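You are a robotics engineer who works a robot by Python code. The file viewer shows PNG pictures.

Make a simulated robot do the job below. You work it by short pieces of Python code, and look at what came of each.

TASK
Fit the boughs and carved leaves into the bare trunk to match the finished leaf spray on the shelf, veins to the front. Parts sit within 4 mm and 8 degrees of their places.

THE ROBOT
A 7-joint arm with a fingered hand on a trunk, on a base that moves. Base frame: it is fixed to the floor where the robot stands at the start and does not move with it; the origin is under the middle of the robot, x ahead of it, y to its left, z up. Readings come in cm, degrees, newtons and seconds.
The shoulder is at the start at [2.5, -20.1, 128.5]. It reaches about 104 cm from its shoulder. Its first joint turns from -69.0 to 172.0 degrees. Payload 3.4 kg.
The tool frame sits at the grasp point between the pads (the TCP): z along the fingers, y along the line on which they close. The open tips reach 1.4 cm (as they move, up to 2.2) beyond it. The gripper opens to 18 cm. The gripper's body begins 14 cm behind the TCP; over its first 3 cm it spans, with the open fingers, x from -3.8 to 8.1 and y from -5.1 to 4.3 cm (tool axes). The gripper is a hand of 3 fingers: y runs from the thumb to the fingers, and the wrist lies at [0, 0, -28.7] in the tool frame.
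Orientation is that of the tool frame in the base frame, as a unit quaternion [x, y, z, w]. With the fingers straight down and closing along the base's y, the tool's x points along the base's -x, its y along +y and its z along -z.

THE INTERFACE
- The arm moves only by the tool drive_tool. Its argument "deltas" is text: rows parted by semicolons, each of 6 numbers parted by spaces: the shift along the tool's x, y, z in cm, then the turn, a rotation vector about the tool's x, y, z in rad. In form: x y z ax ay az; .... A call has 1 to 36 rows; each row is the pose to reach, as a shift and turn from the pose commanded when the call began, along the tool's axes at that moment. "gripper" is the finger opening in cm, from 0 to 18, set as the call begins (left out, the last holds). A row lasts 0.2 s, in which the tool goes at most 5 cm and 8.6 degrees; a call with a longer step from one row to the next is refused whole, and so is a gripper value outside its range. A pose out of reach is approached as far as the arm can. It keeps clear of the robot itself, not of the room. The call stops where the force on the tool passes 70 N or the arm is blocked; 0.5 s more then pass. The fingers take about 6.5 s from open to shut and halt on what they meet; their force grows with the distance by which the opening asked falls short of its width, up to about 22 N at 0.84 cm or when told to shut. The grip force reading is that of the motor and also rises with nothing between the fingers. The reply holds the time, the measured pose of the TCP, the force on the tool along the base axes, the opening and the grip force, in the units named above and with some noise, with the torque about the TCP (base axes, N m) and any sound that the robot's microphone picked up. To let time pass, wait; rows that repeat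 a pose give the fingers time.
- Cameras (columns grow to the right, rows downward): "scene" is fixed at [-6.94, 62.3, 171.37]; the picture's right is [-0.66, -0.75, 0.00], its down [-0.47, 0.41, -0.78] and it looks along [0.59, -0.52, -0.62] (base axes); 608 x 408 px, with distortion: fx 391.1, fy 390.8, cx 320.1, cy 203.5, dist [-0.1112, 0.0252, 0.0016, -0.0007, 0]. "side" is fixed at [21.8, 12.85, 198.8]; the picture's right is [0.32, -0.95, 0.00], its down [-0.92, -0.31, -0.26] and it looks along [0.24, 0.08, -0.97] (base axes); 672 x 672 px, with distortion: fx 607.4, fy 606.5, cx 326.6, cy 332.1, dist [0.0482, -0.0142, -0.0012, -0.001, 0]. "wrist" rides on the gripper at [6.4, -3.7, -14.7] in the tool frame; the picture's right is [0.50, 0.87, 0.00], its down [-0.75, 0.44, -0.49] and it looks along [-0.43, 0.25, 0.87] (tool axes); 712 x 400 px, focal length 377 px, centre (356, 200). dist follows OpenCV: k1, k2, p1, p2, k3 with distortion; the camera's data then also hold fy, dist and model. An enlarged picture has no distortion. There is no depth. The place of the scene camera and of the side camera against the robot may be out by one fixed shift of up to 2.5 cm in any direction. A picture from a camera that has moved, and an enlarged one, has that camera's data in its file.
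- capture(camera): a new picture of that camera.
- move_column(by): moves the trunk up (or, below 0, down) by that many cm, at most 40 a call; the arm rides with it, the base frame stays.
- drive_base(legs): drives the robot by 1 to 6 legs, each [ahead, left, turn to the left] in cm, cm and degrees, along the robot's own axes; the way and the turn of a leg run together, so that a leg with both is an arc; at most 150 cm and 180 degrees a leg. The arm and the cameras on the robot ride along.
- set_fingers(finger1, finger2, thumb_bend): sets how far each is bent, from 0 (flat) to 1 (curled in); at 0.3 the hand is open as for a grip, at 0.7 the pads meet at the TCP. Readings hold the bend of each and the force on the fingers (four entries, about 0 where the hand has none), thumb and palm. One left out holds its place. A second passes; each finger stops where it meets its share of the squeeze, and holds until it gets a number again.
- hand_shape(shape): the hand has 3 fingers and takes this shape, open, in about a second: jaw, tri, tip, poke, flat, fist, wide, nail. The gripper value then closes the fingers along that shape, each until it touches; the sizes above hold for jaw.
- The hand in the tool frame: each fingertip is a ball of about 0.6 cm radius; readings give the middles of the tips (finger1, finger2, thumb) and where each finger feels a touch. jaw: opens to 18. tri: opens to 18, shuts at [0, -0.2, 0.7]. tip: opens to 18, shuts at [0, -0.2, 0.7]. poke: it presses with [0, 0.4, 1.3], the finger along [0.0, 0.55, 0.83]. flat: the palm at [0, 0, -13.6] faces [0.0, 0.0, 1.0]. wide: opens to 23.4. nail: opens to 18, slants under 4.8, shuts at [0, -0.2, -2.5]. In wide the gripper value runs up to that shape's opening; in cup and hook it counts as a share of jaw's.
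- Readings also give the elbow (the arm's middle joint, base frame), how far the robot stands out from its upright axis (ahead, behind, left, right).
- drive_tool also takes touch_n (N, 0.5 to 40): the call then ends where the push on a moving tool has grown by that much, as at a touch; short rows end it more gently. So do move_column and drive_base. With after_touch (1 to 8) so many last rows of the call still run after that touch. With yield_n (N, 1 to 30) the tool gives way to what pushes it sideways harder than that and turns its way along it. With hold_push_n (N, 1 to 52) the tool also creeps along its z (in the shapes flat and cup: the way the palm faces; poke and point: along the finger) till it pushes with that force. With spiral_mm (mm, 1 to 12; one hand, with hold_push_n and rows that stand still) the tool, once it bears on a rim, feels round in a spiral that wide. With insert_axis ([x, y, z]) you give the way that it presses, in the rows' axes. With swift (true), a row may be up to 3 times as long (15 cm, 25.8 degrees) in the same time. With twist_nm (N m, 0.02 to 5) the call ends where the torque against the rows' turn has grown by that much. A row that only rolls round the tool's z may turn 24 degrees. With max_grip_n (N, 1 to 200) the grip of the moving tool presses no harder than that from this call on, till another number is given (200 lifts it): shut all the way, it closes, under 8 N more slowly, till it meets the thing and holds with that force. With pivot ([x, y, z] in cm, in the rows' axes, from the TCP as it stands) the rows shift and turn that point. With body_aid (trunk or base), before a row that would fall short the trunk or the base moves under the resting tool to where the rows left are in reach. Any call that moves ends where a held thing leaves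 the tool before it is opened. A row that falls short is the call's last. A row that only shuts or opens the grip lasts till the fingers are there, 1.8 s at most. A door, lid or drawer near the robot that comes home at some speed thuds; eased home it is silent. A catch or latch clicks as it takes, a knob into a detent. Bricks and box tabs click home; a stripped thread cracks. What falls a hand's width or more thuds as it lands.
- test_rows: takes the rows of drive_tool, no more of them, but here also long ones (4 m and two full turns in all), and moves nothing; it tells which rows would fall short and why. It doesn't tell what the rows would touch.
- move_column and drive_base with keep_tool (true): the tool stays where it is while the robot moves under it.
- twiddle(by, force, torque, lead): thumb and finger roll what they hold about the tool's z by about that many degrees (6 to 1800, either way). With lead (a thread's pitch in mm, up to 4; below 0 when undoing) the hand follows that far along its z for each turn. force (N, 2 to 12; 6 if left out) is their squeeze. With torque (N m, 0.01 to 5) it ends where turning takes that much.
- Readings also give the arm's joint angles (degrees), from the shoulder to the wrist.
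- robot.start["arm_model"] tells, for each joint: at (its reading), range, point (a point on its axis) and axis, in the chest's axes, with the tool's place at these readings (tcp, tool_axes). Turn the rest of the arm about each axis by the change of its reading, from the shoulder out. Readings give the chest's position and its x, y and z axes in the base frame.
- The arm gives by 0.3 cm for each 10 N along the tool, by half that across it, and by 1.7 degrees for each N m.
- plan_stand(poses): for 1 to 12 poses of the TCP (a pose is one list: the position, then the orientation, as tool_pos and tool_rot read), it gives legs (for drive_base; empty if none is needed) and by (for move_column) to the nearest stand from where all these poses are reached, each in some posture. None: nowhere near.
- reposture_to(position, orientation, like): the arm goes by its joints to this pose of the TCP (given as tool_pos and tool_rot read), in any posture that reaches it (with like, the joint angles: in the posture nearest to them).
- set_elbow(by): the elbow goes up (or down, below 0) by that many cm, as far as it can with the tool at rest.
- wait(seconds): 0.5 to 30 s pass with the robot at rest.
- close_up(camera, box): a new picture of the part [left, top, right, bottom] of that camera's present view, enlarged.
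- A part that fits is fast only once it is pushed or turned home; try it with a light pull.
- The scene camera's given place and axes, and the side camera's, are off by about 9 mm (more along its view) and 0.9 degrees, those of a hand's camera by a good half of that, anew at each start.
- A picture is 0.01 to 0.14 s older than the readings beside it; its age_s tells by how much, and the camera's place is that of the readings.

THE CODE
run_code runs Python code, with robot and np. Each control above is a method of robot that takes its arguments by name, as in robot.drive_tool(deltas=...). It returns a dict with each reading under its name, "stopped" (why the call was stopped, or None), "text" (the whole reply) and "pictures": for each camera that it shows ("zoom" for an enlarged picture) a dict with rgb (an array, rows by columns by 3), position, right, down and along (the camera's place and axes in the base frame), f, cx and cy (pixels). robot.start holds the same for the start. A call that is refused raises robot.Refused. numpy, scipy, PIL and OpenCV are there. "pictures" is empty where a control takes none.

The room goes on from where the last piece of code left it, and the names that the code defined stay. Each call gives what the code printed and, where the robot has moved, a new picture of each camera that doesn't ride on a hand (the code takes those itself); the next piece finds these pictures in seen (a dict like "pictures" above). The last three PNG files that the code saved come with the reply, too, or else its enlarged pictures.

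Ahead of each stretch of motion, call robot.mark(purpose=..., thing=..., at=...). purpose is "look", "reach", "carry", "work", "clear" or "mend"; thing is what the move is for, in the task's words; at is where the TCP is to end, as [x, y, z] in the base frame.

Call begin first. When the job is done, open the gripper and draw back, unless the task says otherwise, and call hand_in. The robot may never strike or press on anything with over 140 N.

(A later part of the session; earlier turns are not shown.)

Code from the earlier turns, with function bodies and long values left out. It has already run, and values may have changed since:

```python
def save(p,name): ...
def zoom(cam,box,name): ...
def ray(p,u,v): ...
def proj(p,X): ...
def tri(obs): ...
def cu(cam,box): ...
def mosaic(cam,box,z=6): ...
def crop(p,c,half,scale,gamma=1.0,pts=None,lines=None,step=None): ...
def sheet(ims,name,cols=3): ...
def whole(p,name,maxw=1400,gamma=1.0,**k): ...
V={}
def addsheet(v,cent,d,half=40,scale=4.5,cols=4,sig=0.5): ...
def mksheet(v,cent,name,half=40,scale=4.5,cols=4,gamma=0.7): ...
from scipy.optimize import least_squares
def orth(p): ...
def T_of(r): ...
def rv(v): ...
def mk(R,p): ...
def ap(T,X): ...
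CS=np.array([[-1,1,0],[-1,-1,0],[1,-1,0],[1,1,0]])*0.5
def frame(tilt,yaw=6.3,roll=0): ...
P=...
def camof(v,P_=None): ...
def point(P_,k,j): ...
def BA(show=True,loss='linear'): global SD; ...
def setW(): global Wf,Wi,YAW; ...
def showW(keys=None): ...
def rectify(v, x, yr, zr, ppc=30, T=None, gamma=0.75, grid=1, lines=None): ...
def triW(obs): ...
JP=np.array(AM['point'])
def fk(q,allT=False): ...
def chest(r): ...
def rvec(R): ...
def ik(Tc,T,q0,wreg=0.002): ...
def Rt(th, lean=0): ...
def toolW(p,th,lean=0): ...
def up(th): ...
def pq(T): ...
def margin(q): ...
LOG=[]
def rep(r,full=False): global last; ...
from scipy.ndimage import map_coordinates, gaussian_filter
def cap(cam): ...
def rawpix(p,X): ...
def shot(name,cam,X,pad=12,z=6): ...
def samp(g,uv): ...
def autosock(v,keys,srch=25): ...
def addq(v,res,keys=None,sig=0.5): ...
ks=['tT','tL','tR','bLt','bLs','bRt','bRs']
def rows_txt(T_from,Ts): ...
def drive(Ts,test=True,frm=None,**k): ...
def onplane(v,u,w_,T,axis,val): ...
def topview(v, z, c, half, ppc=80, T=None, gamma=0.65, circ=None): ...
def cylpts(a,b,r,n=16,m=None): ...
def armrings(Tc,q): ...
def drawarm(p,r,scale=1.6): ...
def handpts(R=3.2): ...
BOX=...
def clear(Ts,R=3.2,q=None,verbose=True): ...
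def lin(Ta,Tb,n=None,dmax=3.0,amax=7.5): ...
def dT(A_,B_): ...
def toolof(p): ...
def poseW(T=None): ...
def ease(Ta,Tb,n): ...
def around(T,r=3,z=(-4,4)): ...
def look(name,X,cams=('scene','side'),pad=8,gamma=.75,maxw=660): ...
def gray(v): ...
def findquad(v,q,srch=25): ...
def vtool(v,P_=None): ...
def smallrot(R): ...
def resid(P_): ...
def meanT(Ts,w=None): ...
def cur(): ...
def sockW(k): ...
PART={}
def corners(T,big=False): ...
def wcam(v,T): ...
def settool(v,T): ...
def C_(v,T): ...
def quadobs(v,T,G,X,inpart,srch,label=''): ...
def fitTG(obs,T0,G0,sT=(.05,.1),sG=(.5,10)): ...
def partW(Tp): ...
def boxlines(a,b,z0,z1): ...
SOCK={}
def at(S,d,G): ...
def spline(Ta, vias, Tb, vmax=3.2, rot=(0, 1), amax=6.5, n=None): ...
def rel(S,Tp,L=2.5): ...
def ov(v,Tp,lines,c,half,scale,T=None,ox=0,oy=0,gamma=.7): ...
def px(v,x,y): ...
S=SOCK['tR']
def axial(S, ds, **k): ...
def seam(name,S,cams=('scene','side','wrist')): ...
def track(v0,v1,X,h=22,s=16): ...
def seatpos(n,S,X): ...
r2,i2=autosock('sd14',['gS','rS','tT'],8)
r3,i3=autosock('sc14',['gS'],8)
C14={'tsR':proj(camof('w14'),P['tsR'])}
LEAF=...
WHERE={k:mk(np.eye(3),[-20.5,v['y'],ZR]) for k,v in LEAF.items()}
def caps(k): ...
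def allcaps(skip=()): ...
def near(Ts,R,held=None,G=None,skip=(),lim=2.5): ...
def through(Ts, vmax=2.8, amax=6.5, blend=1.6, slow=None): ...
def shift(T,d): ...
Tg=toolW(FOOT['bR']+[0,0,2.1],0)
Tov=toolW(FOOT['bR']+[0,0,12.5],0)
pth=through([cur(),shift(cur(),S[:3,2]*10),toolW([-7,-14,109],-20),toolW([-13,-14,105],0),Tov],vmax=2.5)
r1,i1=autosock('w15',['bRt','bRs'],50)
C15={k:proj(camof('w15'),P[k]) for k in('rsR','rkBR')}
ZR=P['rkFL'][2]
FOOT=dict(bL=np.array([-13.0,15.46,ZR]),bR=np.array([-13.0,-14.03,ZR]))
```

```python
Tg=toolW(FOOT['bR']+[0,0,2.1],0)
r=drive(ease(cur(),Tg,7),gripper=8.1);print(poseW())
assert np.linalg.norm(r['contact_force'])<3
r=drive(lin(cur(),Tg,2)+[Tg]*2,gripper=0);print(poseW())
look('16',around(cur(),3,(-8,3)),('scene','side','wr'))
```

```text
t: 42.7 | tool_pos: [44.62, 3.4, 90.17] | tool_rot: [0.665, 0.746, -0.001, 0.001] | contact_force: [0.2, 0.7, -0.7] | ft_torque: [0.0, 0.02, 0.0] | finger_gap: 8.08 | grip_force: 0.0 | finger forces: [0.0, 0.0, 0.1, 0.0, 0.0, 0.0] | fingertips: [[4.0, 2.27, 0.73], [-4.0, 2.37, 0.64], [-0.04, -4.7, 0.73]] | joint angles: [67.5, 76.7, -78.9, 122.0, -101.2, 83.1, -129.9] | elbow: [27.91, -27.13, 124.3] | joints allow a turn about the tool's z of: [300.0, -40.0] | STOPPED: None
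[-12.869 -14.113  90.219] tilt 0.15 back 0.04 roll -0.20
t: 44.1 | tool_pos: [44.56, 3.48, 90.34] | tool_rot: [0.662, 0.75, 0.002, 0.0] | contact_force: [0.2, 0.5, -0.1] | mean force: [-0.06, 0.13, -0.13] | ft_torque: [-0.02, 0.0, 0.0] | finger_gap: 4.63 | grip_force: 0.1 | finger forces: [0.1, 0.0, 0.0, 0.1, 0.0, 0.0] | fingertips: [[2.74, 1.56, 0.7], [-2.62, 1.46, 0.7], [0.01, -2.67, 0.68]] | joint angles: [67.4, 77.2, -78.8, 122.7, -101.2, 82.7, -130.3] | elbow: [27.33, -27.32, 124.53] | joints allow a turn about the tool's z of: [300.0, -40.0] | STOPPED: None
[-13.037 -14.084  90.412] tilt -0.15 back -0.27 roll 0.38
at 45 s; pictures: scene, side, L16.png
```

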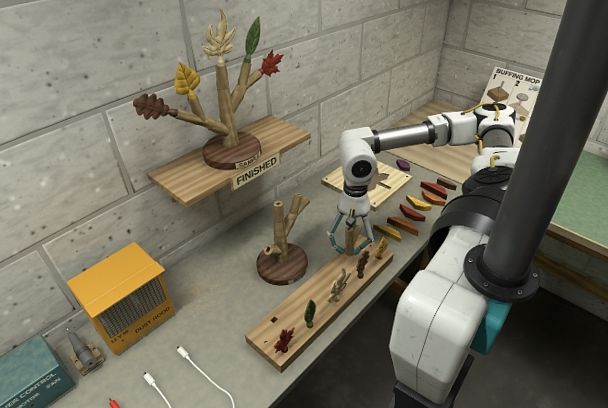

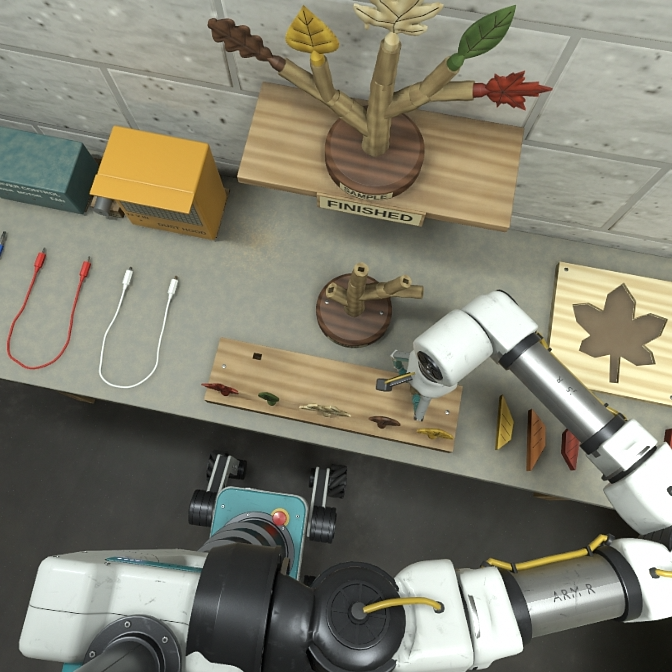

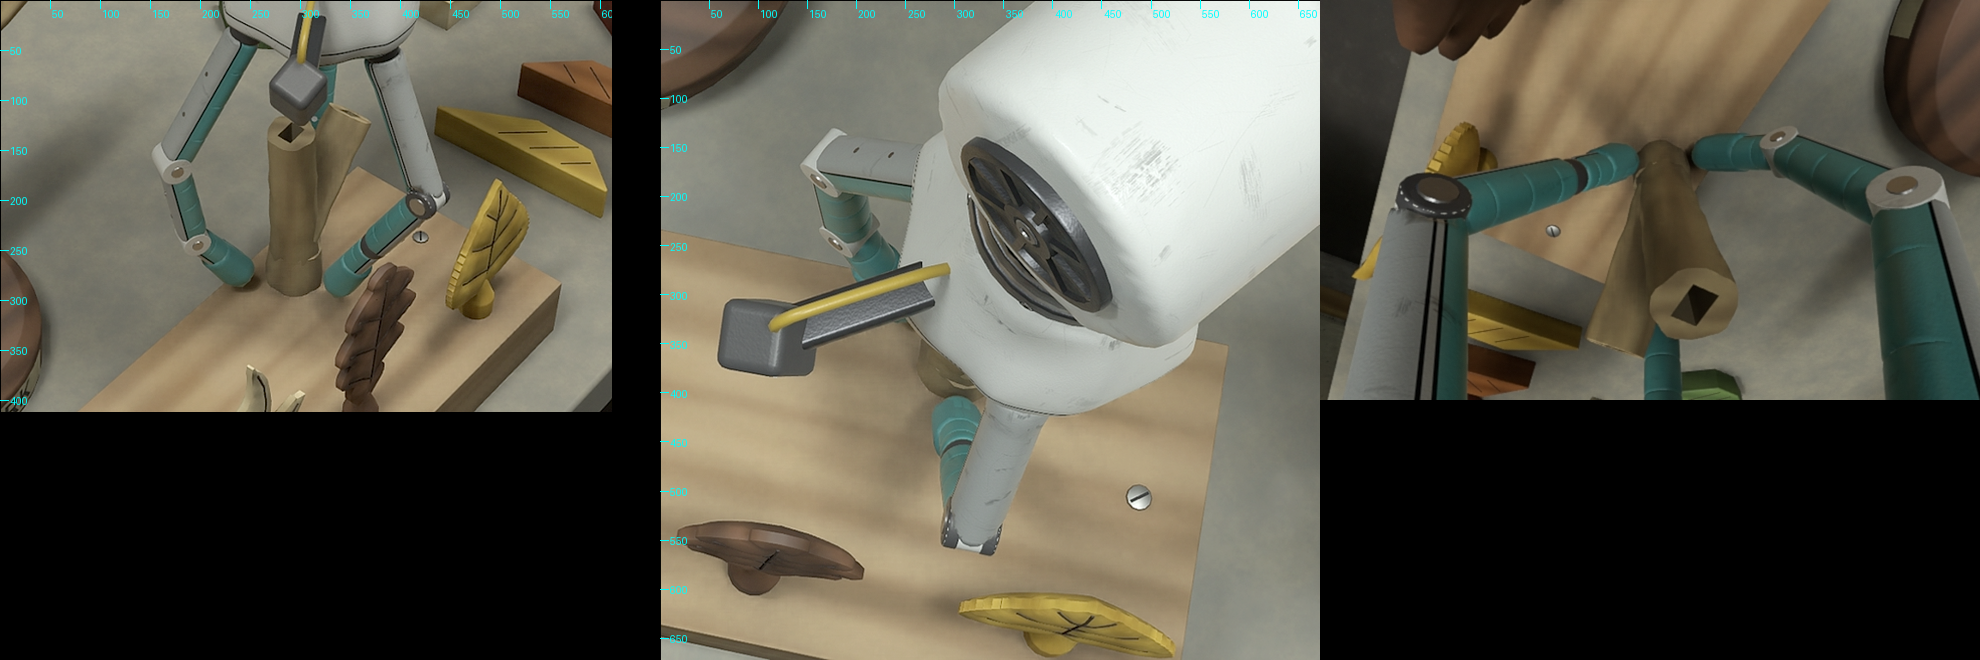

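```python
r=rep(robot.drive_tool(deltas='0 0 0 0 0 0; 0 0 0 0 0 0',gripper=0));print(poseW())
T=cur();G=np.linalg.inv(T)@Wf@mk(np.eye(3),FOOT['bR']);S=SOCK['tL']
shot('w17','wrist',[(T@G@PART['bR'][k])[:3,3] for k in PART['bR']],pad=45);shot('sc17','scene',[P['bRt'][:3]],pad=10)
IMS=[];ob=quadobs('w17',T,G,corners(PART['bR']['bRt']),True,130,'bRt')+quadobs('sc17',T,G,corners(PART['bR']['bRt']),True,14,'bRt')
T,G=fitTG(ob,T,G,sG=(.07,4));sheet(IMS,'q.png')
Tpre=at(S,3.7,G);print(poseW(Tpre))
pth=through([T,shift(T,[0,0,9]),toolW([-11,-6,104],12),toolW([-9.5,7,103.5],38),shift(at(S,6,G),Wf[:3,0]*-3),Tpre],vmax=2.6)
print(len(pth));near(pth,1.6,'bR',G);q=clear(pth+[at(S,0,G),at(S,10.5,G)],1.6);print(robot.test_rows(deltas=rows_txt(cur(),pth+[at(S,0,G),at(S,5,G),at(S,10.5,G)]))['text'])
```

```text
t: 46.0 | tool_pos: [44.56, 3.48, 90.33] | tool_rot: [0.662, 0.75, 0.002, 0.0] | contact_force: [-0.7, -0.9, -0.3] | mean force: [-0.38, -0.25, 0.16] | ft_torque: [0.01, 0.02, 0.01] | finger_gap: 1.99 | grip_force: 15.4 | finger forces: [12.1, 12.3, 0.0, 0.0, 12.5, 0.0] | fingertips: [[1.38, 0.8, 0.71], [-1.41, 0.87, 0.7], [0.0, -1.28, 0.59]] | touch: [[1.15, 0.69, 0.71], [-1.12, 0.73, 0.68], [-0.02, -1.04, 0.72]] | joint angles: [67.4, 77.2, -78.8, 122.7, -101.2, 82.7, -130.3] | elbow: [27.33, -27.32, 124.53] | joints allow a turn about the tool's z of: [300.0, -40.0] | STOPPED: None
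[-13.041 -14.079  90.404] tilt -0.15 back -0.26 roll 0.39
w17 bRt shift [46.36  56.581] score 0.99
sc17 bRt shift [-3.686 -4.839] score 0.79
fit rms 0.50 max 1.5 dT [ 0.001  0.017 -0.015 -0.009 -0.005 -0.007] sdG [0.055 0.055 0.021] [0.274 0.292 0.234]
  G [0.013 0.072 2.062] [ 0.305  1.62  -0.409]  part [-12.959 -14.043  88.327] tilt -0.44 back 1.35 roll -0.03
[-0.128  8.746 98.89 ] tilt 48.43 back -1.62 roll 0.40
21
{('hand', 'oak'): (2.1, 0), ('hand', 'yel'): (2.16, 0), ('part', 'stub'): (0.53, 20)}
{('arm', 'shelf'): (1.5, 21), ('arm', 'sample'): (4.4, 21), ('hand', 'shelf'): (3.8, 22), ('hand', 'sign'): (5.9, 20), ('hand', 'table'): (2.9, 0), ('hand', 'rack'): (0.7, 0), ('hand', 'hood'): (5.2, 22)} q [ 106.   -9. -123.   63.  -79.  111. -115.] err 0.01 margin 1
every row is in reach
fingertips at the last pose, as now bent (base frame): [[54.8, 33.2, 101.9], [55.0, 31.4, 104.0], [52.8, 32.1, 103.0]]
at 46 s; pictures: scene, side, q.png
```

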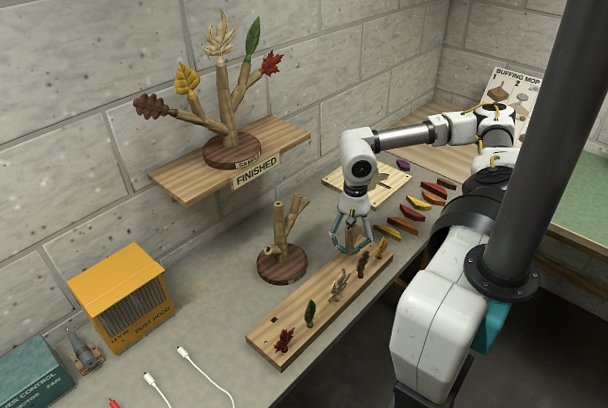

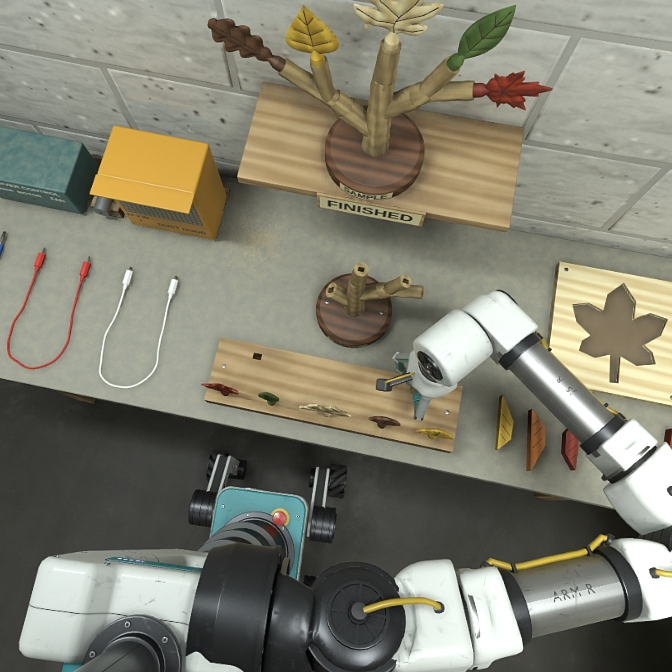

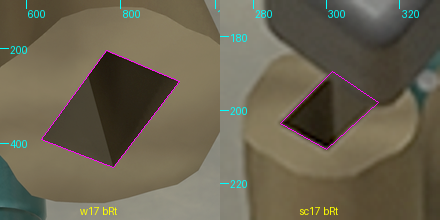

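```python
def sweep(T,q0,j=0,vals=None):
    Tc=chest(last);Gx=np.linalg.inv(Tc)@T;q=np.array(q0,float)
    for val in vals:
        def f(q):
            F=fk(q);return np.r_[F[:3,3]-Gx[:3,3],30*rvec(F[:3,:3]@Gx[:3,:3].T),q[j]-val]
        s=least_squares(f,np.array(q0,float));q=s.x;X=ap(Wi,np.concatenate(armrings(Tc,q)))
        print('  ',np.round(q),'err %.1f margin %.0f'%(np.linalg.norm(s.fun),margin(q).min()),'elbow',np.round(ap(Tc@fk(q,True)[1][2],JP[3])),{k:round(float(np.linalg.norm(np.maximum(0,np.maximum(lo-X,X-hi)),axis=1).min()),1) for k,(lo,hi) in BOX.items() if k in('shelf','sample','sbase')})
sweep(at(S,0,G),[106,0,-110,70,-85,110,-115],2,[-145,-135,-125,-115,-105,-95])
sweep(Tpre,[106,0,-110,70,-85,110,-115],2,[-135,-115,-105])
```

```text
[ 112.   -9. -145.   75.  -67.   91. -114.] err 0.0 margin 2 elbow [ 44.  21. 140.] {'shelf': 1.7, 'sbase': 9.9, 'sample': 4.7}
   [ 107.   -4. -135.   74.  -77.   98. -112.] err 0.0 margin 12 elbow [ 46.  18. 137.] {'shelf': 1.4, 'sbase': 8.2, 'sample': 4.5}
   [ 101.    1. -125.   74.  -86.  106. -111.] err 0.0 margin 9 elbow [ 47.  16. 134.] {'shelf': 1.5, 'sbase': 6.3, 'sample': 4.4}
   [  95.    4. -115.   74.  -96.  113. -111.] err 0.0 margin 2 elbow [ 48.  14. 130.] {'shelf': 1.0, 'sbase': 4.9, 'sample': 4.3}
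   [  89.    7. -105.   74. -105.  120. -112.] err 0.0 margin -5 elbow [ 48.  12. 126.] {'shelf': 0.4, 'sbase': 4.1, 'sample': 4.4}
   [  83.    8.  -95.   75. -115.  127. -115.] err 0.0 margin -12 elbow [ 48.  11. 123.] {'shelf': 0.2, 'sbase': 3.9, 'sample': 4.6}
   [ 109.   -7. -135.   71.  -73.  100. -113.] err 0.0 margin 12 elbow [ 44.  20. 138.] {'shelf': 4.7, 'sbase': 11.1, 'sample': 5.4}
   [  98.    1. -115.   71.  -93.  115. -112.] err 0.0 margin 0 elbow [ 47.  16. 132.] {'shelf': 3.2, 'sbase': 7.2, 'sample': 5.1}
   [  92.    3. -105.   71. -102.  122. -113.] err 0.0 margin -7 elbow [ 47.  15. 128.] {'shelf': 2.6, 'sbase': 5.6, 'sample': 5.0}
at 46 s; pictures: none, as the robot has not moved
```

```python
robot.mark(purpose='carry',thing='long forked bough',at=[float(x) for x in at(S,0,G)[:3,3]])
Tpre=at(S,3.8,G)
lift=[shift(T,[0,0,z]) for z in(.35,1.0,1.9,3.0)]
def through(Ts,vmax=2.8,amax=6.5,blend=1.6,v0=.2):
    D=[Ts[0]]
    for a,b in zip(Ts[:-1],Ts[1:]): D+=lin(a,b,dmax=.1,amax=.1*amax/vmax)
    R0=Ts[0][:3,:3];X=np.array([np.r_[T[:3,3],rvec(R0.T@T[:3,:3])] for T in D]);m=int(blend*10*4)
    m=min(m,len(X)-2);Xp=np.r_[2*X[0]-X[m:0:-1],X,2*X[-1]-X[-2:-m-2:-1]];X=gaussian_filter(Xp,(min(blend*10,m/4),0))[m:-m]
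    c=np.r_[0,np.cumsum(np.maximum(np.linalg.norm(np.diff(X[:,:3],axis=0),axis=1)/vmax,np.degrees(np.linalg.norm(np.diff(X[:,3:],axis=0),axis=1))/amax))]
    for n in range(3,37):
        vel=np.minimum(1,np.minimum(v0+np.arange(n)/3.5,(np.arange(n)[::-1]+.5)/4.5))
        if vel.sum()>=c[-1]: break
    tt=np.cumsum(vel)/vel.sum()*c[-1]
    Y=np.array([[np.interp(t,c,X[:,i]) for i in range(6)] for t in tt]);return [mk(R0@rv(y[3:]),y[:3]) for y in Y]
pth=lift+through([lift[-1],shift(T,[0,0,9]),toolW([-11,-6,104],12),toolW([-9.5,7,103.5],38),shift(at(S,6.5,G),Wf[:3,0]*-3),Tpre],vmax=2.6,v0=.6)
near(pth,1.6,'bR',G)
r=drive(pth);print(poseW(),'want',poseW(Tpre));rel(S,cur()@G);clear([cur(),at(S,0,G)],1.6)
look('18',around(cur(),3,(-8,7)),('scene','side','wr'))
```

```text
{('hand', 'oak'): (2.09, 0), ('hand', 'yel'): (2.1, 0), ('part', 'stub'): (0.62, 21)}
t: 51.0 | tool_pos: [54.66, 27.82, 98.93] | tool_rot: [0.6, 0.687, -0.265, 0.312] | contact_force: [0.5, -0.1, -0.5] | ft_torque: [-0.01, 0.0, 0.02] | finger_gap: 2.04 | grip_force: 15.6 | finger forces: [15.7, 15.8, 0.0, 0.0, 13.4, 0.0] | fingertips: [[1.38, 0.8, 0.71], [-1.38, 0.92, 0.68], [0.0, -1.28, 0.59]] | touch: [[1.11, 0.61, 0.74], [-1.18, 0.76, 0.69], [0.04, -0.9, 0.57]] | joint angles: [106.0, -3.7, -127.7, 71.9, -79.5, 105.0, -111.5] | elbow: [45.64, 18.85, 136.33] | joints allow a turn about the tool's z of: [290.0, -60.0] | STOPPED: None
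[-0.096  8.936 99.008] tilt 48.30 back -1.39 roll 0.42 want [-0.128  8.821 98.956] tilt 48.43 back -1.62 roll 0.40
in socket frame: foot [0.024 0.043 3.92 ] tenon end [0.013 0.049 1.42 ] rot [0.127 0.231 0.017]
{('arm', 'shelf'): (1.4, 1), ('arm', 'sample'): (4.4, 1), ('hand', 'shelf'): (4.3, 0), ('hand', 'sign'): (5.8, 0)} q [ 105.   -1. -130.   75.  -81.  102. -111.] err 0.00 margin 10
at 51 s; pictures: scene, side, L18.png
```

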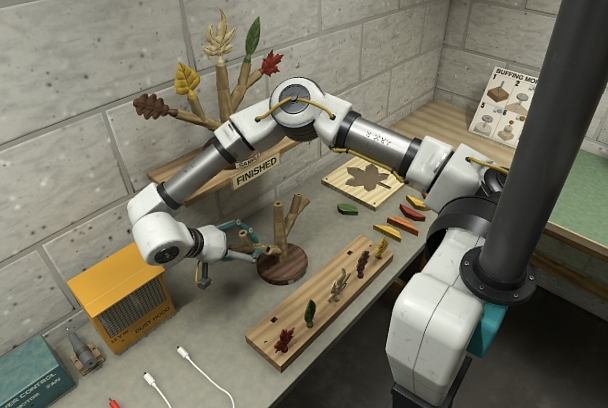

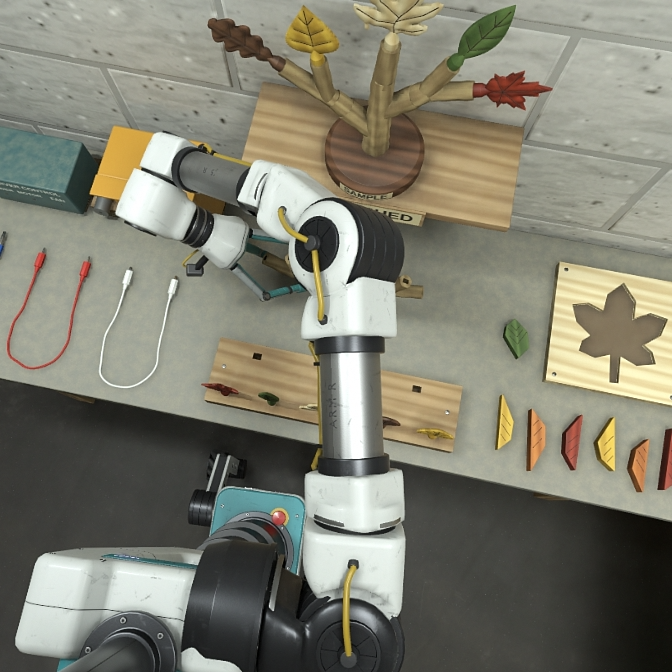

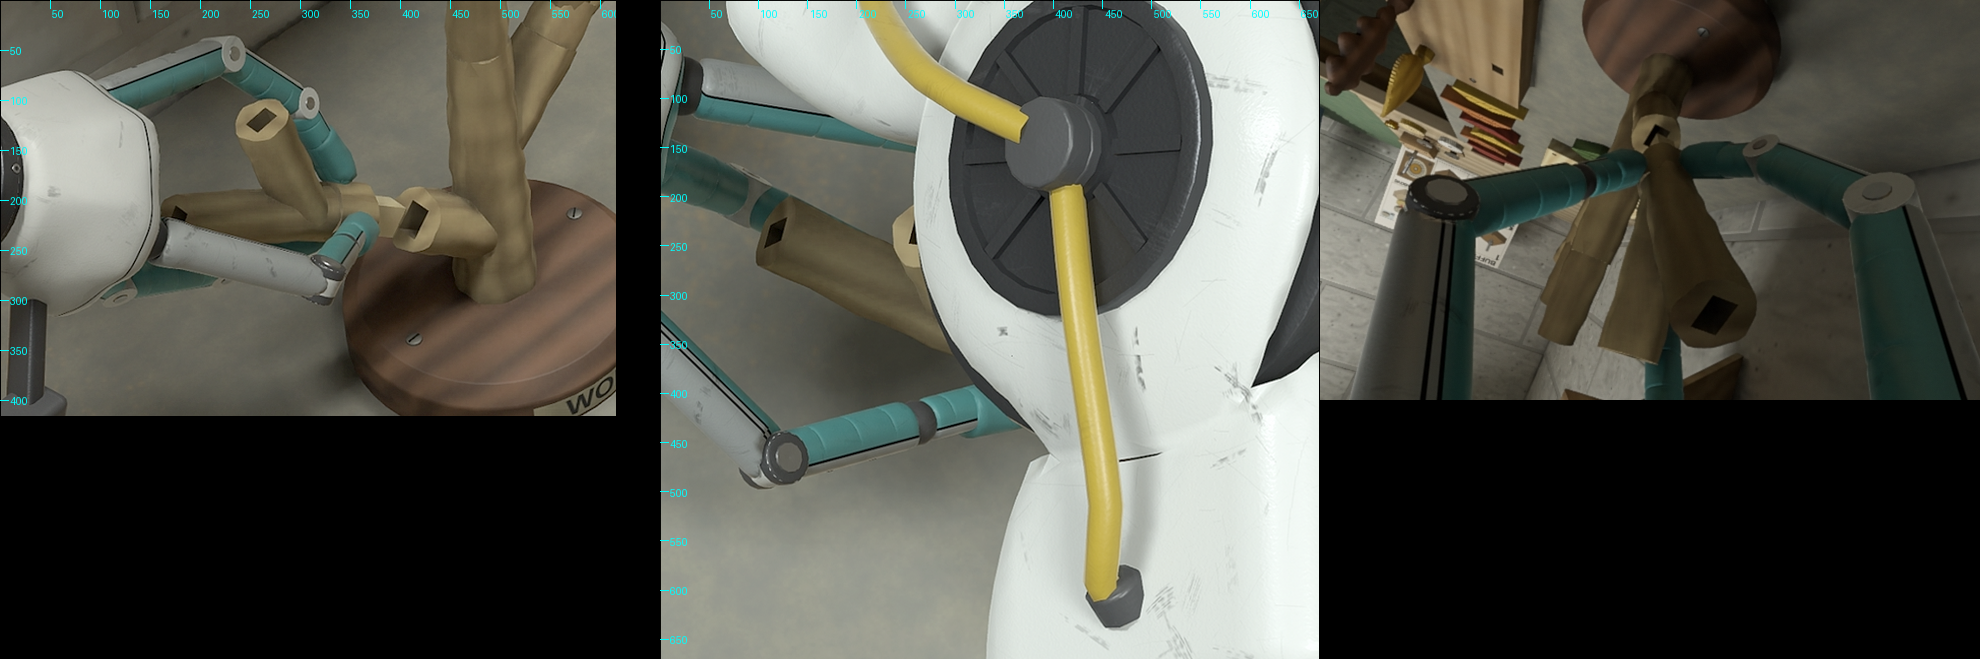

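```python
T=cur()
shot('w18','wrist',np.r_[[(T@G@PART['bR']['bRt'])[:3,3]],[P['tL'][:3],P['tsL']]],pad=35)
IMS=[];ob=quadobs('w18',T,G,corners(PART['bR']['bRt']),True,130,'bRt')+quadobs('sc18',T,G,corners(PART['bR']['bRs']),True,16,'bRs')+quadobs('sd18',T,G,corners(PART['bR']['bRt']),True,24,'bRt')
T,G=fitTG(ob,T,G);rel(S,T@G)
def triple(n,T,G,S,big=True,cams=('w','sc','sd')):
    a,b,L=(1,1.4,2.38) if big else TEN
    bl=boxlines(a,b,0,-L);sl=[ap(np.linalg.inv(T@G)@S,l_) for l_ in boxlines(*P['szB' if big else 'szS'],0,0)[:1]]
    cfg=dict(w=([-.4,.5,-L],135,2),sc=([0,0,-L],45,6),sd=([0,0,-L],54,5))
    sheet([ov(c+n,T@G,ls,*cfg[c],T,540*i,540) for ls in(bl+sl,[]) for i,c in enumerate(cams)],'a1.png',len(cams))
sheet(IMS,'q.png',4);triple('18',T,G,S,cams=('w','sc'))
```

```text
w18 bRt shift [73.841  4.635] score 0.99
sc18 bRs shift [-6.329 -2.23 ] score 0.98
sd18 bRt shift [ 1.97  -7.648] score 0.99
fit rms 0.27 max 0.7 dT [-0.009 -0.036 -0.024 -0.007 -0.006  0.004] sdG [0.06  0.064 0.019] [0.326 0.323 0.234]
  G [-0.072  0.203  2.058] [-0.756  2.596  0.416]  part [ 0.148  7.321 97.671] tilt 49.09 back 1.19 roll 0.84
in socket frame: foot [ 0.146 -0.046  3.885] tenon end [ 0.094 -0.088  1.386] rot [-0.954  1.197  0.826]
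at 51 s; pictures: q.png, a1.png
```

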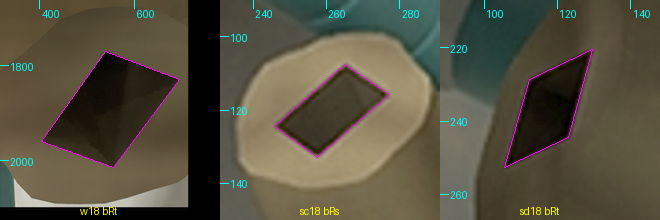

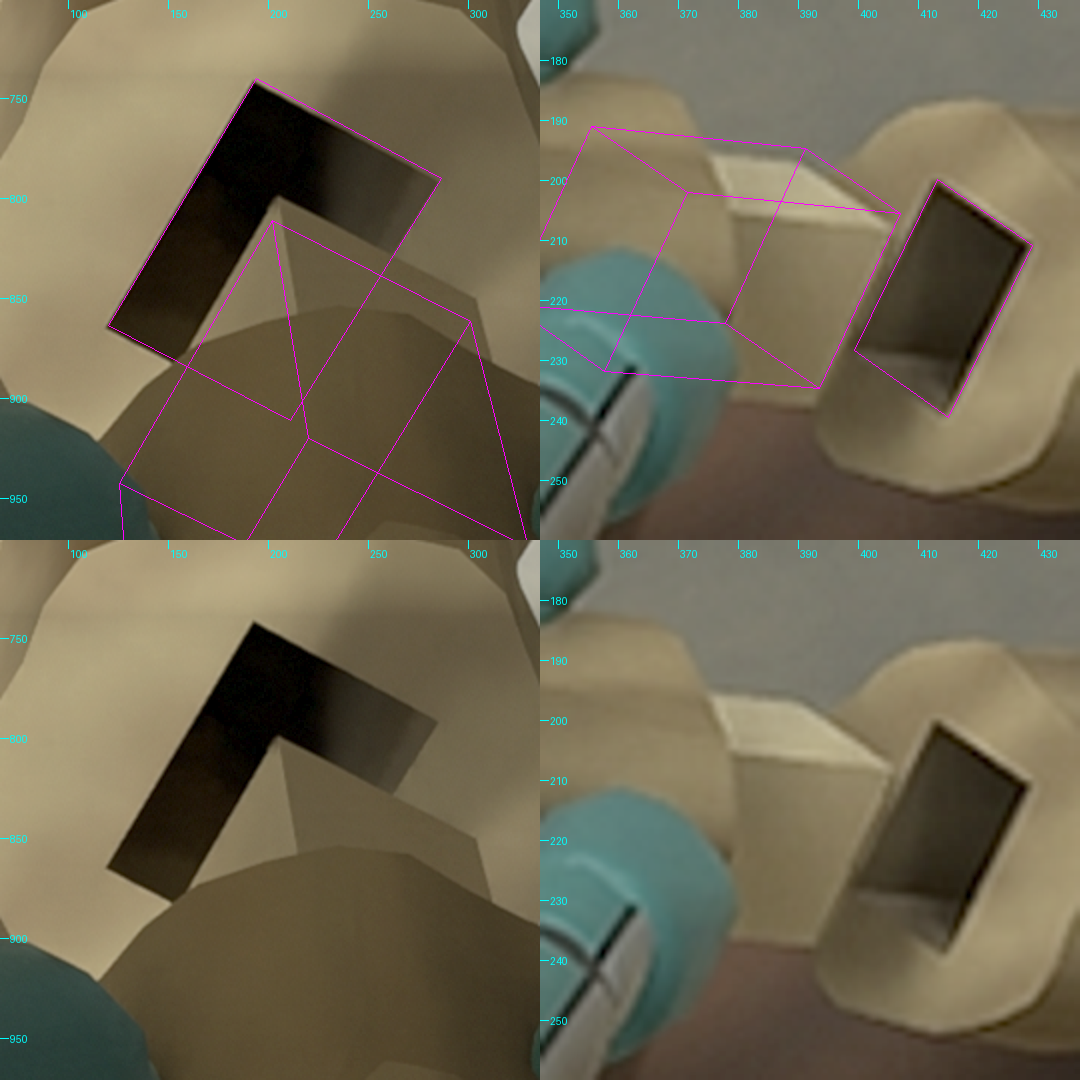

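```python
tc=CS*[1,1.4,0]+[0,0,-2.38];sc_=corners(S,True)
ob2=[(v,True,tc[j],px(v,x,y),s) for v,j,x,y,s in[('w18',0,278,735,.7),('w18',3,476,839,.7),('sc18',0,814,948,.5),('sc18',1,892,768,.5),('sc18',2,797,702,.5)]]
ob2+=[('w18',False,sc_[j],px('w18',x,y),.7) for j,x,y in[(0,254,621),(3,438,722),(1,106,867)]]
T,G=fitTG([o[:4]+(o[4]*2,) for o in ob]+ob2,cur(),G);LOG[-1]['Tf']=T;D=rel(S,T@G)
assert np.abs(D[:2,3]).max()<.3
pth=[at(S,d,G) for d in(3.5,3.15,2.85,2.6,2.3,1.9,1.45,1.0,.6,.25,0,-.2,-.35,-.4,-.4)]
clear(pth[-5:],1.6)
r=drive(pth,touch_n=9);print(S[:3,:3].T@np.array(r.get('mean force',r['contact_force'])))
rel(S,cur()@G);seam('19',S,('scene','wrist'))
```

```text
fit rms 0.52 max 1.5 dT [-0.005 -0.017 -0.024  0.072  0.035  0.04 ] sdG [0.009 0.009 0.023] [0.057 0.057 0.229]
  G [0.013 0.179 2.069] [-0.254  2.754  0.613]  part [ 0.128  7.389 97.598] tilt 48.52 back 1.35 roll 1.09
in socket frame: foot [0.126 0.053 3.887] tenon end [0.067 0.036 1.387] rot [-0.377  1.357  1.084]
{('arm', 'shelf'): (1.5, 4), ('arm', 'sample'): (4.9, 0), ('hand', 'shelf'): (5.2, 0)} q [ 105.    0. -129.   77.  -83.  101. -108.] err 0.00 margin 14
t: 54.4 | tool_pos: [54.72, 24.82, 96.38] | tool_rot: [0.602, 0.686, -0.25, 0.322] | contact_force: [-1.7, 4.6, 4.8] | ft_torque: [0.01, -0.02, -0.02] | finger_gap: 2.02 | grip_force: 22.3 | finger forces: [22.1, 22.9, 0.0, 0.1, 18.9, 0.1] | fingertips: [[1.42, 0.85, 0.67], [-1.38, 0.92, 0.68], [-0.06, -1.21, 0.6]] | touch: [[1.01, 0.87, 0.73], [-1.06, 0.84, 0.68], [0.02, -0.94, 0.54]] | joint angles: [105.2, -0.2, -129.4, 77.4, -82.6, 101.3, -107.8] | elbow: [46.21, 16.4, 135.72] | joints allow a turn about the tool's z of: [280.0, -60.0] | STOPPED: None
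[-1.145 -0.392  6.755]
in socket frame: foot [-0.025  0.041 -0.011] tenon end [-0.009  0.036 -2.511] rot [-0.111 -0.364 -0.066]
at 54 s; pictures: scene, side, S19.png
```

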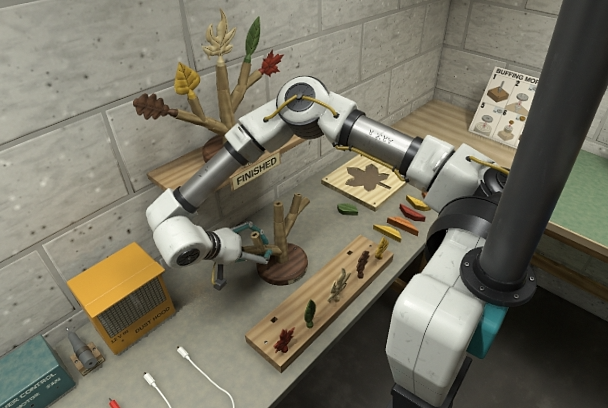

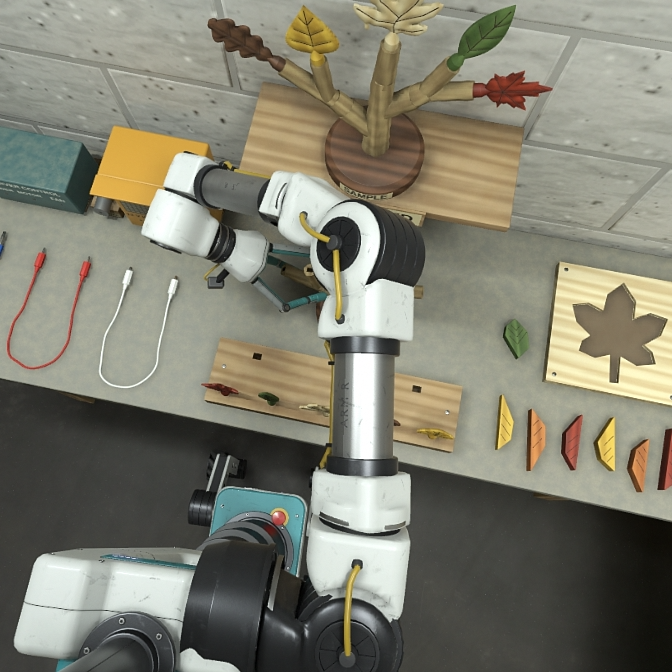

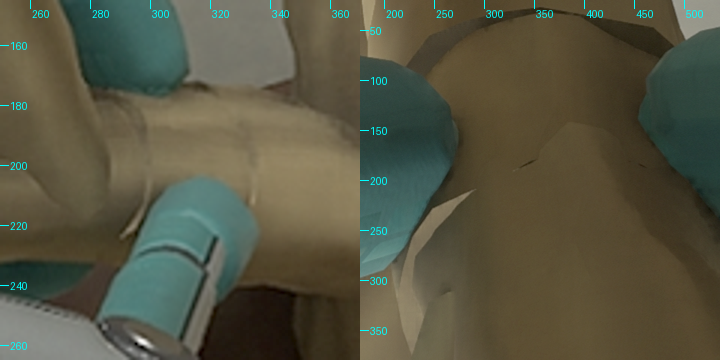

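```python
robot.mark(purpose='clear',thing='long forked bough',at=[float(x) for x in at(S,11,G)[:3,3]])
r=axial(S,[.12,.25,.25,.25],gripper=8.4)
WHERE['bR']=Wi@S
for k,kk in(('oS','bRt'),('yS','bRs')):
    M=S@PART['bR'][kk];P[k]=np.r_[M[:3,3],rvec(M[:3,:3])]
shot('w20','wrist',[P[k][:3] for k in('oS','tsL')],pad=35);shot('sc20','scene',[P[k][:3] for k in('oS','yS')]);shot('sd20','side',[P[k][:3] for k in('oS','yS')])
r1,i1=autosock('w20',['oS'],70);r2,i2=autosock('sd20',['oS','yS'],10);r3,i3=autosock('sc20',['yS'],10)
C20={'tsL':proj(camof('w20'),P['tsL'])}
sheet([crop(V['w20'],C20['tsL'],52,2.5,.7)]+i1+i2+i3,'q.png',5)
ims=[topview(v,ZR,(-20.5,L['y']),1.5,ppc=80,circ=[(-20.5,L['y'],.85)]) for v in('w0','sc0','sd0') for k,L in LEAF.items()]
sheet(ims,'a1.png',5)
```

```text
t: 55.7 | tool_pos: [54.84, 24.64, 96.32] | tool_rot: [0.602, 0.687, -0.251, 0.321] | contact_force: [0.3, -0.5, -0.1] | mean force: [-0.14, 0.05, -0.12] | ft_torque: [0.01, 0.03, 0.04] | finger_gap: 7.88 | grip_force: 0.1 | finger forces: [0.1, 0.1, 0.1, 0.1, 0.1, 0.0] | fingertips: [[3.9, 2.28, 0.7], [-3.97, 2.32, 0.71], [0.04, -4.56, 0.64]] | joint angles: [105.1, -0.3, -129.4, 77.3, -82.5, 101.4, -108.0] | elbow: [46.24, 16.41, 135.65] | joints allow a turn about the tool's z of: [280.0, -60.0] | STOPPED: None
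  force in socket frame [-0.133  0.134 -0.031]
w20 oS shift [-35.536 -22.995] score 0.99
sd20 oS shift [1.359 0.471] score 0.99
sd20 yS shift [0.629 0.105] score 0.98
sc20 yS shift [-0.071  0.234] score 0.99
at 56 s; pictures: scene, side, q.png, a1.png
```

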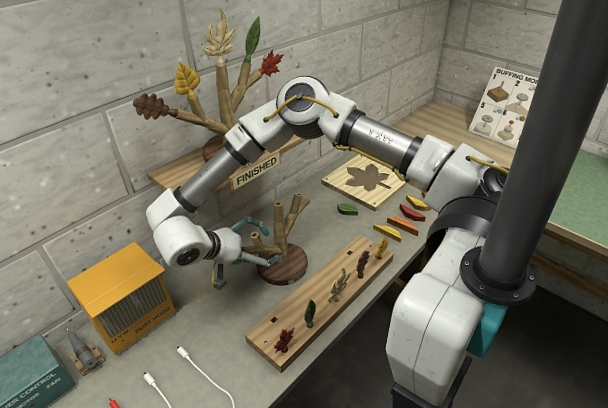

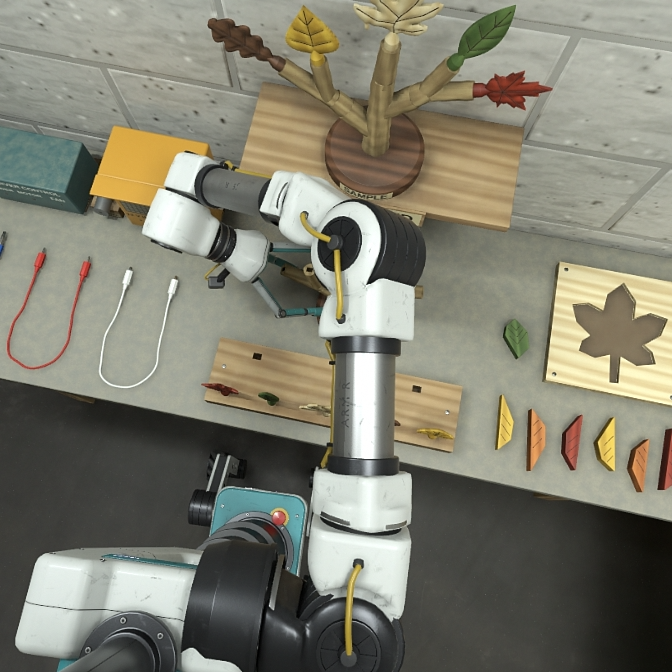

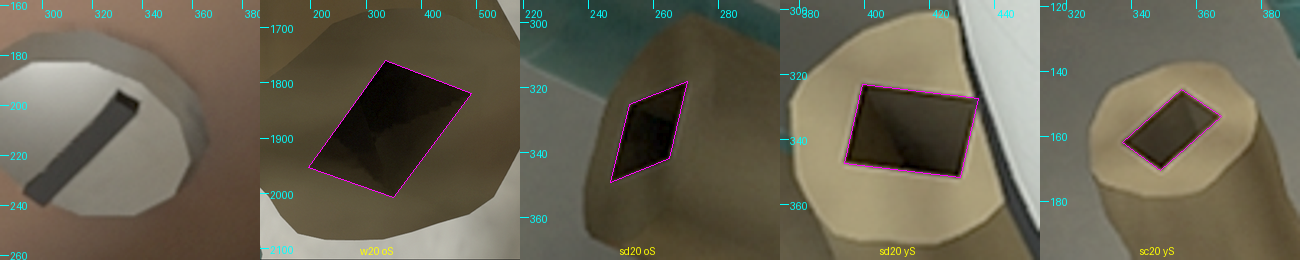

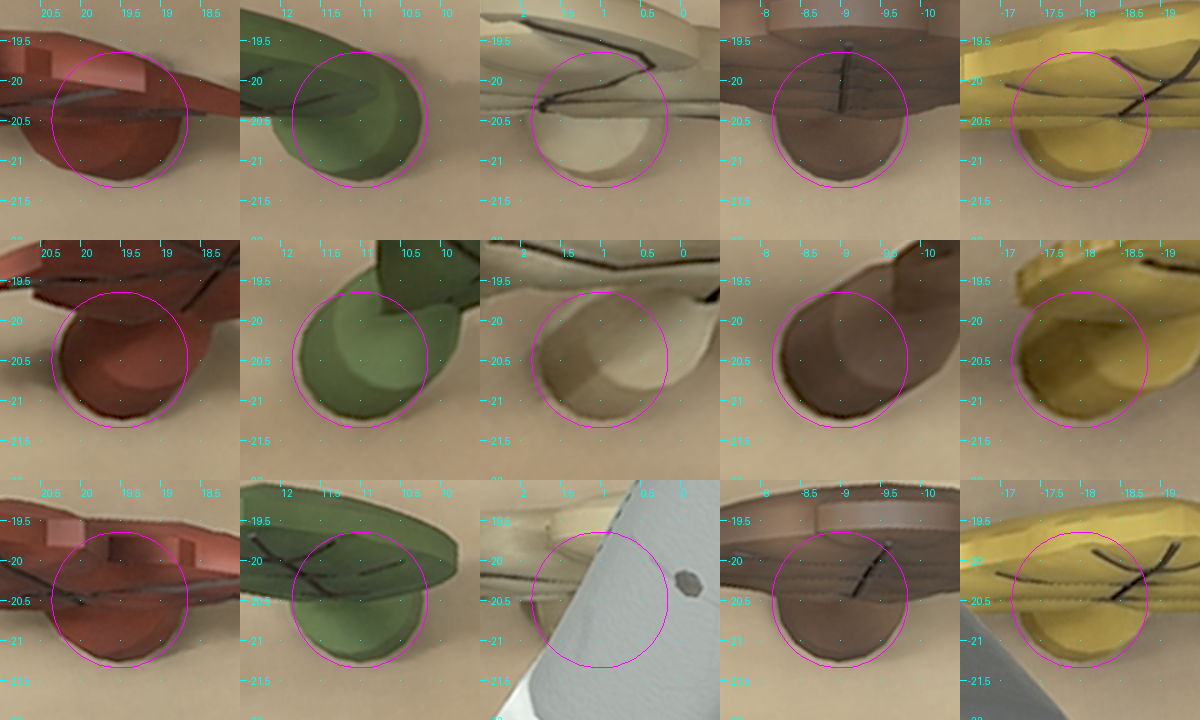

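```python
addq('w20',r1,sig=1.5);addq('sd20',r2);addq('sc20',r3);addsheet('w20',C20,dict(tsL=(80,151,1.5)),half=52,scale=2.5)
BA(show=False);setW();ZR=P['rkFL'][2];showW(['tT','tL','tR','gS','rS','oS','yS','rsL','rsR','rkFL'])
for k in('tR','tL','tT','gS','rS','oS','yS'):
    p_,th=sockW(k);SOCK[k]=Wf@mk(Rt(th),p_)
LOG[-1]['Tf']=vtool('w20');print(poseW())
for k,L in LEAF.items(): WHERE[k]=mk(np.eye(3),[-20.49,L['y'],ZR])
def leafgrip(k,h,th,dy=0):
    return toolW(WHERE[k][:3,3]+[0,dy,h]+0.7*up(th),th)
for th in(33,38,43):
    Tg=leafgrip('red',3.6,th);Gx=np.linalg.inv(Tg)@Wf@WHERE['red'];print(th)
    q=clear([shift(Tg,[0,0,8]),Tg],2);q=clear(lin(Tg,at(SOCK['rS'],3,Gx),6)+[at(SOCK['rS'],0,Gx),at(SOCK['rS'],7,Gx)],2,q)
```

```text
rms 0.4792527818053499 606 205 4
tT [  0.003  -0.32  107.567] tiltLeft -2.9  back 0.4 roll -0.1
tL [ 0.004  4.457 95.098] tiltLeft 48.1  back 0.1 roll 0.0
tR [-0.002 -4.175 99.916] tiltLeft -46.1  back 0.1 roll -0.3
gS [  0.013  -7.532 106.212] tiltLeft -24.4  back -0.2 roll -0.0
rS [ -0.009 -10.716 102.695] tiltLeft -72.5  back 0.0 roll 0.1
oS [  0.026  12.607 100.861] tiltLeft 55.5  back -0.0 roll -0.0
yS [  0.021   8.073 102.957] tiltLeft 10.5  back -0.1 roll 0.1
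rsL [-15.98   20.984  88.514] 
rsR [-15.98  -19.985  88.504] 
rkFL [-22.658  22.968  88.33 ] 
[-0.228  5.764 96.334] tilt 48.00 back -2.98 roll -0.49
33
{('hand', 'table'): (3.6, 1), ('hand', 'rack'): (1.5, 1)} q [ 102.  -10. -119.   92.  -73.   91.  -80.] err 0.00 margin 13
{('hand', 'shelf'): (2.8, 5), ('hand', 'rack'): (3.9, 0)} q [  34.   70.  -19.   79.  -70.   99. -172.] err 0.08 margin 0
38
{('hand', 'table'): (3.5, 1), ('hand', 'rack'): (1.4, 1)} q [ 101.  -14. -121.   88.  -71.   95.  -81.] err 0.00 margin 9
{('hand', 'shelf'): (2.8, 5), ('hand', 'sign'): (5.8, 4), ('hand', 'table'): (5.8, 0), ('hand', 'rack'): (3.7, 0)} q [  53.   78.  -46.   83.  -64.   91. -172.] err 0.21 margin 0
43
{('hand', 'table'): (3.4, 1), ('hand', 'rack'): (1.3, 1)} q [  99.  -17. -123.   83.  -70.   99.  -83.] err 0.00 margin 6
{('hand', 'shelf'): (2.4, 6), ('hand', 'sign'): (5.2, 6), ('hand', 'table'): (5.7, 0), ('hand', 'rack'): (3.6, 0)} q [  93.   81.  -93.   85.  -61.   85. -172.] err 0.13 margin 0
at 56 s; pictures: none, as the robot has not moved
```

```python
def sweep2(T,Tc,vals=(-100,-85,-70,-55,-40),q0=[65,78,-70,90,-60,80,-168]):
    Gx=np.linalg.inv(Tc)@T;out=[]
    for val in vals:
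        def f(q):
            F=fk(q);return np.r_[F[:3,3]-Gx[:3,3],30*rvec(F[:3,:3]@Gx[:3,:3].T),q[2]-val]
        out.append(least_squares(f,np.array(q0,float)).x[6])
    return np.round(out)
for th in(20,28,35,43):
    Tg=leafgrip('red',3.6,th);Gx=np.linalg.inv(Tg)@Wf@WHERE['red']
    for dz in(0,-8,-15):
        print(th,dz,[sweep2(at(SOCK['rS'],d,Gx),shift(chest(last),[0,0,dz])) for d in(0,3.5)])
```

```text
20 0 [array([-188., -187., -185., -183., -180.]), array([-190., -189., -187., -185., -183.])]
20 -8 [array([-180., -178., -177., -175., -172.]), array([-182., -180., -179., -177., -175.])]
20 -15 [array([-173., -171., -169., -167., -164.]), array([-175., -173., -172., -170., -167.])]
28 0 [array([-180., -179., -177., -175., -173.]), array([-183., -181., -180., -178., -176.])]
28 -8 [array([-173., -171., -170., -168., -166.]), array([-176., -174., -173., -171., -169.])]
28 -15 [array([-167., -166., -164., -162., -159.]), array([-170., -168., -167., -165., -162.])]
35 0 [array([-173., -172., -170., -168., -167.]), array([-176., -175., -174., -172., -170.])]
35 -8 [array([-167., -166., -164., -162., -160.]), array([-170., -169., -168., -166., -164.])]
35 -15 [array([-163., -161., -159., -157., -155.]), array([-166., -164., -163., -161., -158.])]
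43 0 [array([-165., -164., -163., -161., -160.]), array([-169., -168., -167., -166., -164.])]
43 -8 [array([-161., -160., -158., -157., -155.]), array([-165., -163., -162., -161., -159.])]
43 -15 [array([-158., -156., -154., -153., -151.]), array([-162., -160., -158., -157., -155.])]
at 56 s; pictures: none, as the robot has not moved
```

```python
Tb=shift(cur(),S[:3,2]*11.5+Wf[:3,0]*.25)
pth=through([cur(),Tb],vmax=2.6);near(pth,4.75);clear(pth,4.75)
r=drive(pth)
K='red';Tg=leafgrip(K,3.6,42)
pth=through([cur(),shift(Tg,[0,0,11]+Wf[:3,0]*5),shift(Tg,[0,0,8.5]+Wf[:3,0]*.5),shift(Tg,Wf[:3,0]*.1)],vmax=2.6)
near(pth,np.maximum(3.2,4.9-.3*np.arange(len(pth))));clear(pth,3.2);print(robot.test_rows(deltas=rows_txt(cur(),pth))['text'])
```

```text
{('hand', 'trunk'): (1.15, 0), ('hand', 'bR'): (0.48, 4)}
{('arm', 'shelf'): (1.8, 0), ('arm', 'sample'): (5.0, 0), ('hand', 'shelf'): (3.1, 8), ('hand', 'sign'): (4.9, 3), ('hand', 'table'): (5.9, 0), ('hand', 'hood'): (4.5, 7)} q [ 110.  -10. -127.   65.  -75.  108. -115.] err 0.00 margin 7
t: 57.9 | tool_pos: [54.16, 33.3, 104.03] | tool_rot: [0.602, 0.687, -0.251, 0.321] | contact_force: [0.1, 0.3, 0.1] | ft_torque: [0.02, -0.01, -0.01] | finger_gap: 8.29 | grip_force: 0.1 | finger forces: [0.0, 0.1, 0.0, 0.1, 0.0, 0.1] | fingertips: [[4.19, 2.44, 0.62], [-4.14, 2.44, 0.7], [0.0, -4.8, 0.68]] | joint angles: [108.7, -9.3, -123.8, 65.5, -77.9, 110.0, -113.4] | elbow: [43.87, 21.94, 137.93] | joints allow a turn about the tool's z of: [290.0, -50.0] | STOPPED: None
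{('hand', 'red'): (0.36, 15)}
{('hand', 'shelf'): (3.6, 0), ('hand', 'table'): (2.7, 15), ('hand', 'rack'): (0.6, 15), ('hand', 'hood'): (5.1, 0)} q [ 100.  -17. -123.   85.  -70.   98.  -82.] err 0.00 margin 6
every row is in reach
fingertips at the last pose, as now bent (base frame): [[35.1, 39.2, 89.0], [35.8, 33.1, 94.5], [28.3, 35.3, 91.8]]
at 58 s; pictures: scene, side
```

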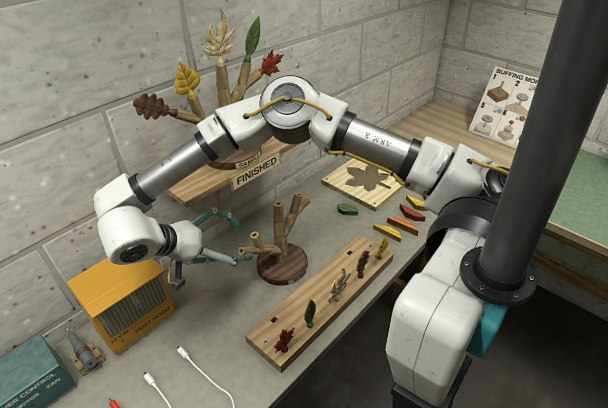

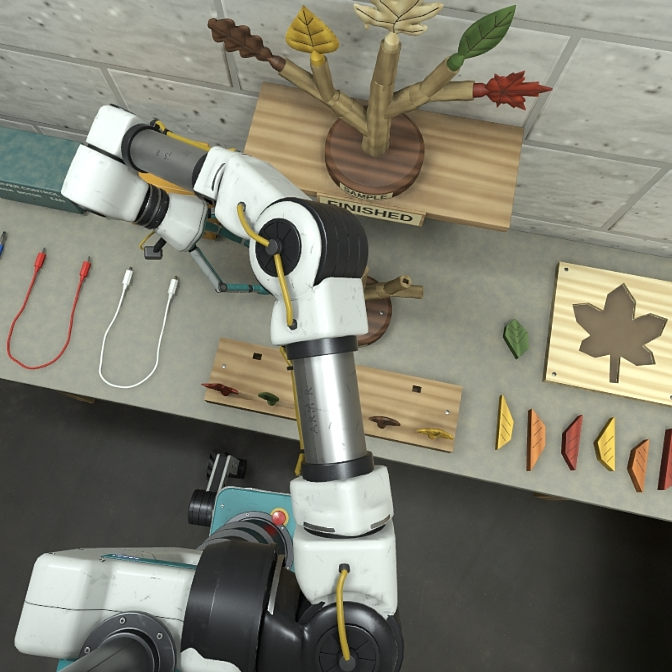

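```python
def leafgrip(k,h,th,dy=0,back=.25):
    return toolW(WHERE[k][:3,3]+[back,dy,h]+0.7*up(th),th)
Tg=leafgrip(K,3.9,42);Te=shift(Tg,Wf[:3,0]*.2)
pth=through([cur(),shift(Te,[0,0,11.5]+Wf[:3,0]*5),shift(Te,[0,0,9.5]),Te],vmax=2.5)
near(pth,np.maximum(3.0,4.9-.3*np.arange(len(pth))));clear(pth[-2:],3.0)
robot.mark(purpose='reach',thing='red maple leaf',at=[float(x) for x in Tg[:3,3]])
r=drive(pth,gripper=4.6);print(poseW(),'want',poseW(Tg))
look('21',around(cur(),3,(-4,4)),('scene','side','wr'))
```

```text
{('hand', 'red'): (0.58, 15)}
{('hand', 'table'): (3.1, 1), ('hand', 'rack'): (1.0, 1)} q [  98.  -16. -121.   84.  -72.  100.  -82.] err 0.00 margin 7
t: 62.1 | tool_pos: [33.43, 36.41, 92.64] | tool_rot: [0.621, 0.697, -0.24, 0.267] | contact_force: [0.3, 0.9, -0.4] | ft_torque: [0.02, -0.02, 0.0] | finger_gap: 4.63 | grip_force: 0.0 | finger forces: [0.1, 0.1, 0.0, 0.1, 0.0, 0.1] | fingertips: [[2.5, 1.39, 0.72], [-2.48, 1.4, 0.73], [0.02, -2.89, 0.78]] | joint angles: [99.7, -16.9, -122.4, 84.0, -70.0, 98.5, -82.5] | elbow: [42.34, 27.45, 132.45] | joints allow a turn about the tool's z of: [260.0, -90.0] | STOPPED: None
[-20.117  19.959  92.597] tilt 42.07 back 0.25 roll -0.10 want [-20.24   19.968  92.75 ] tilt 42.00 back -0.00 roll -0.00
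at 62 s; pictures: scene, side, L21.png
```

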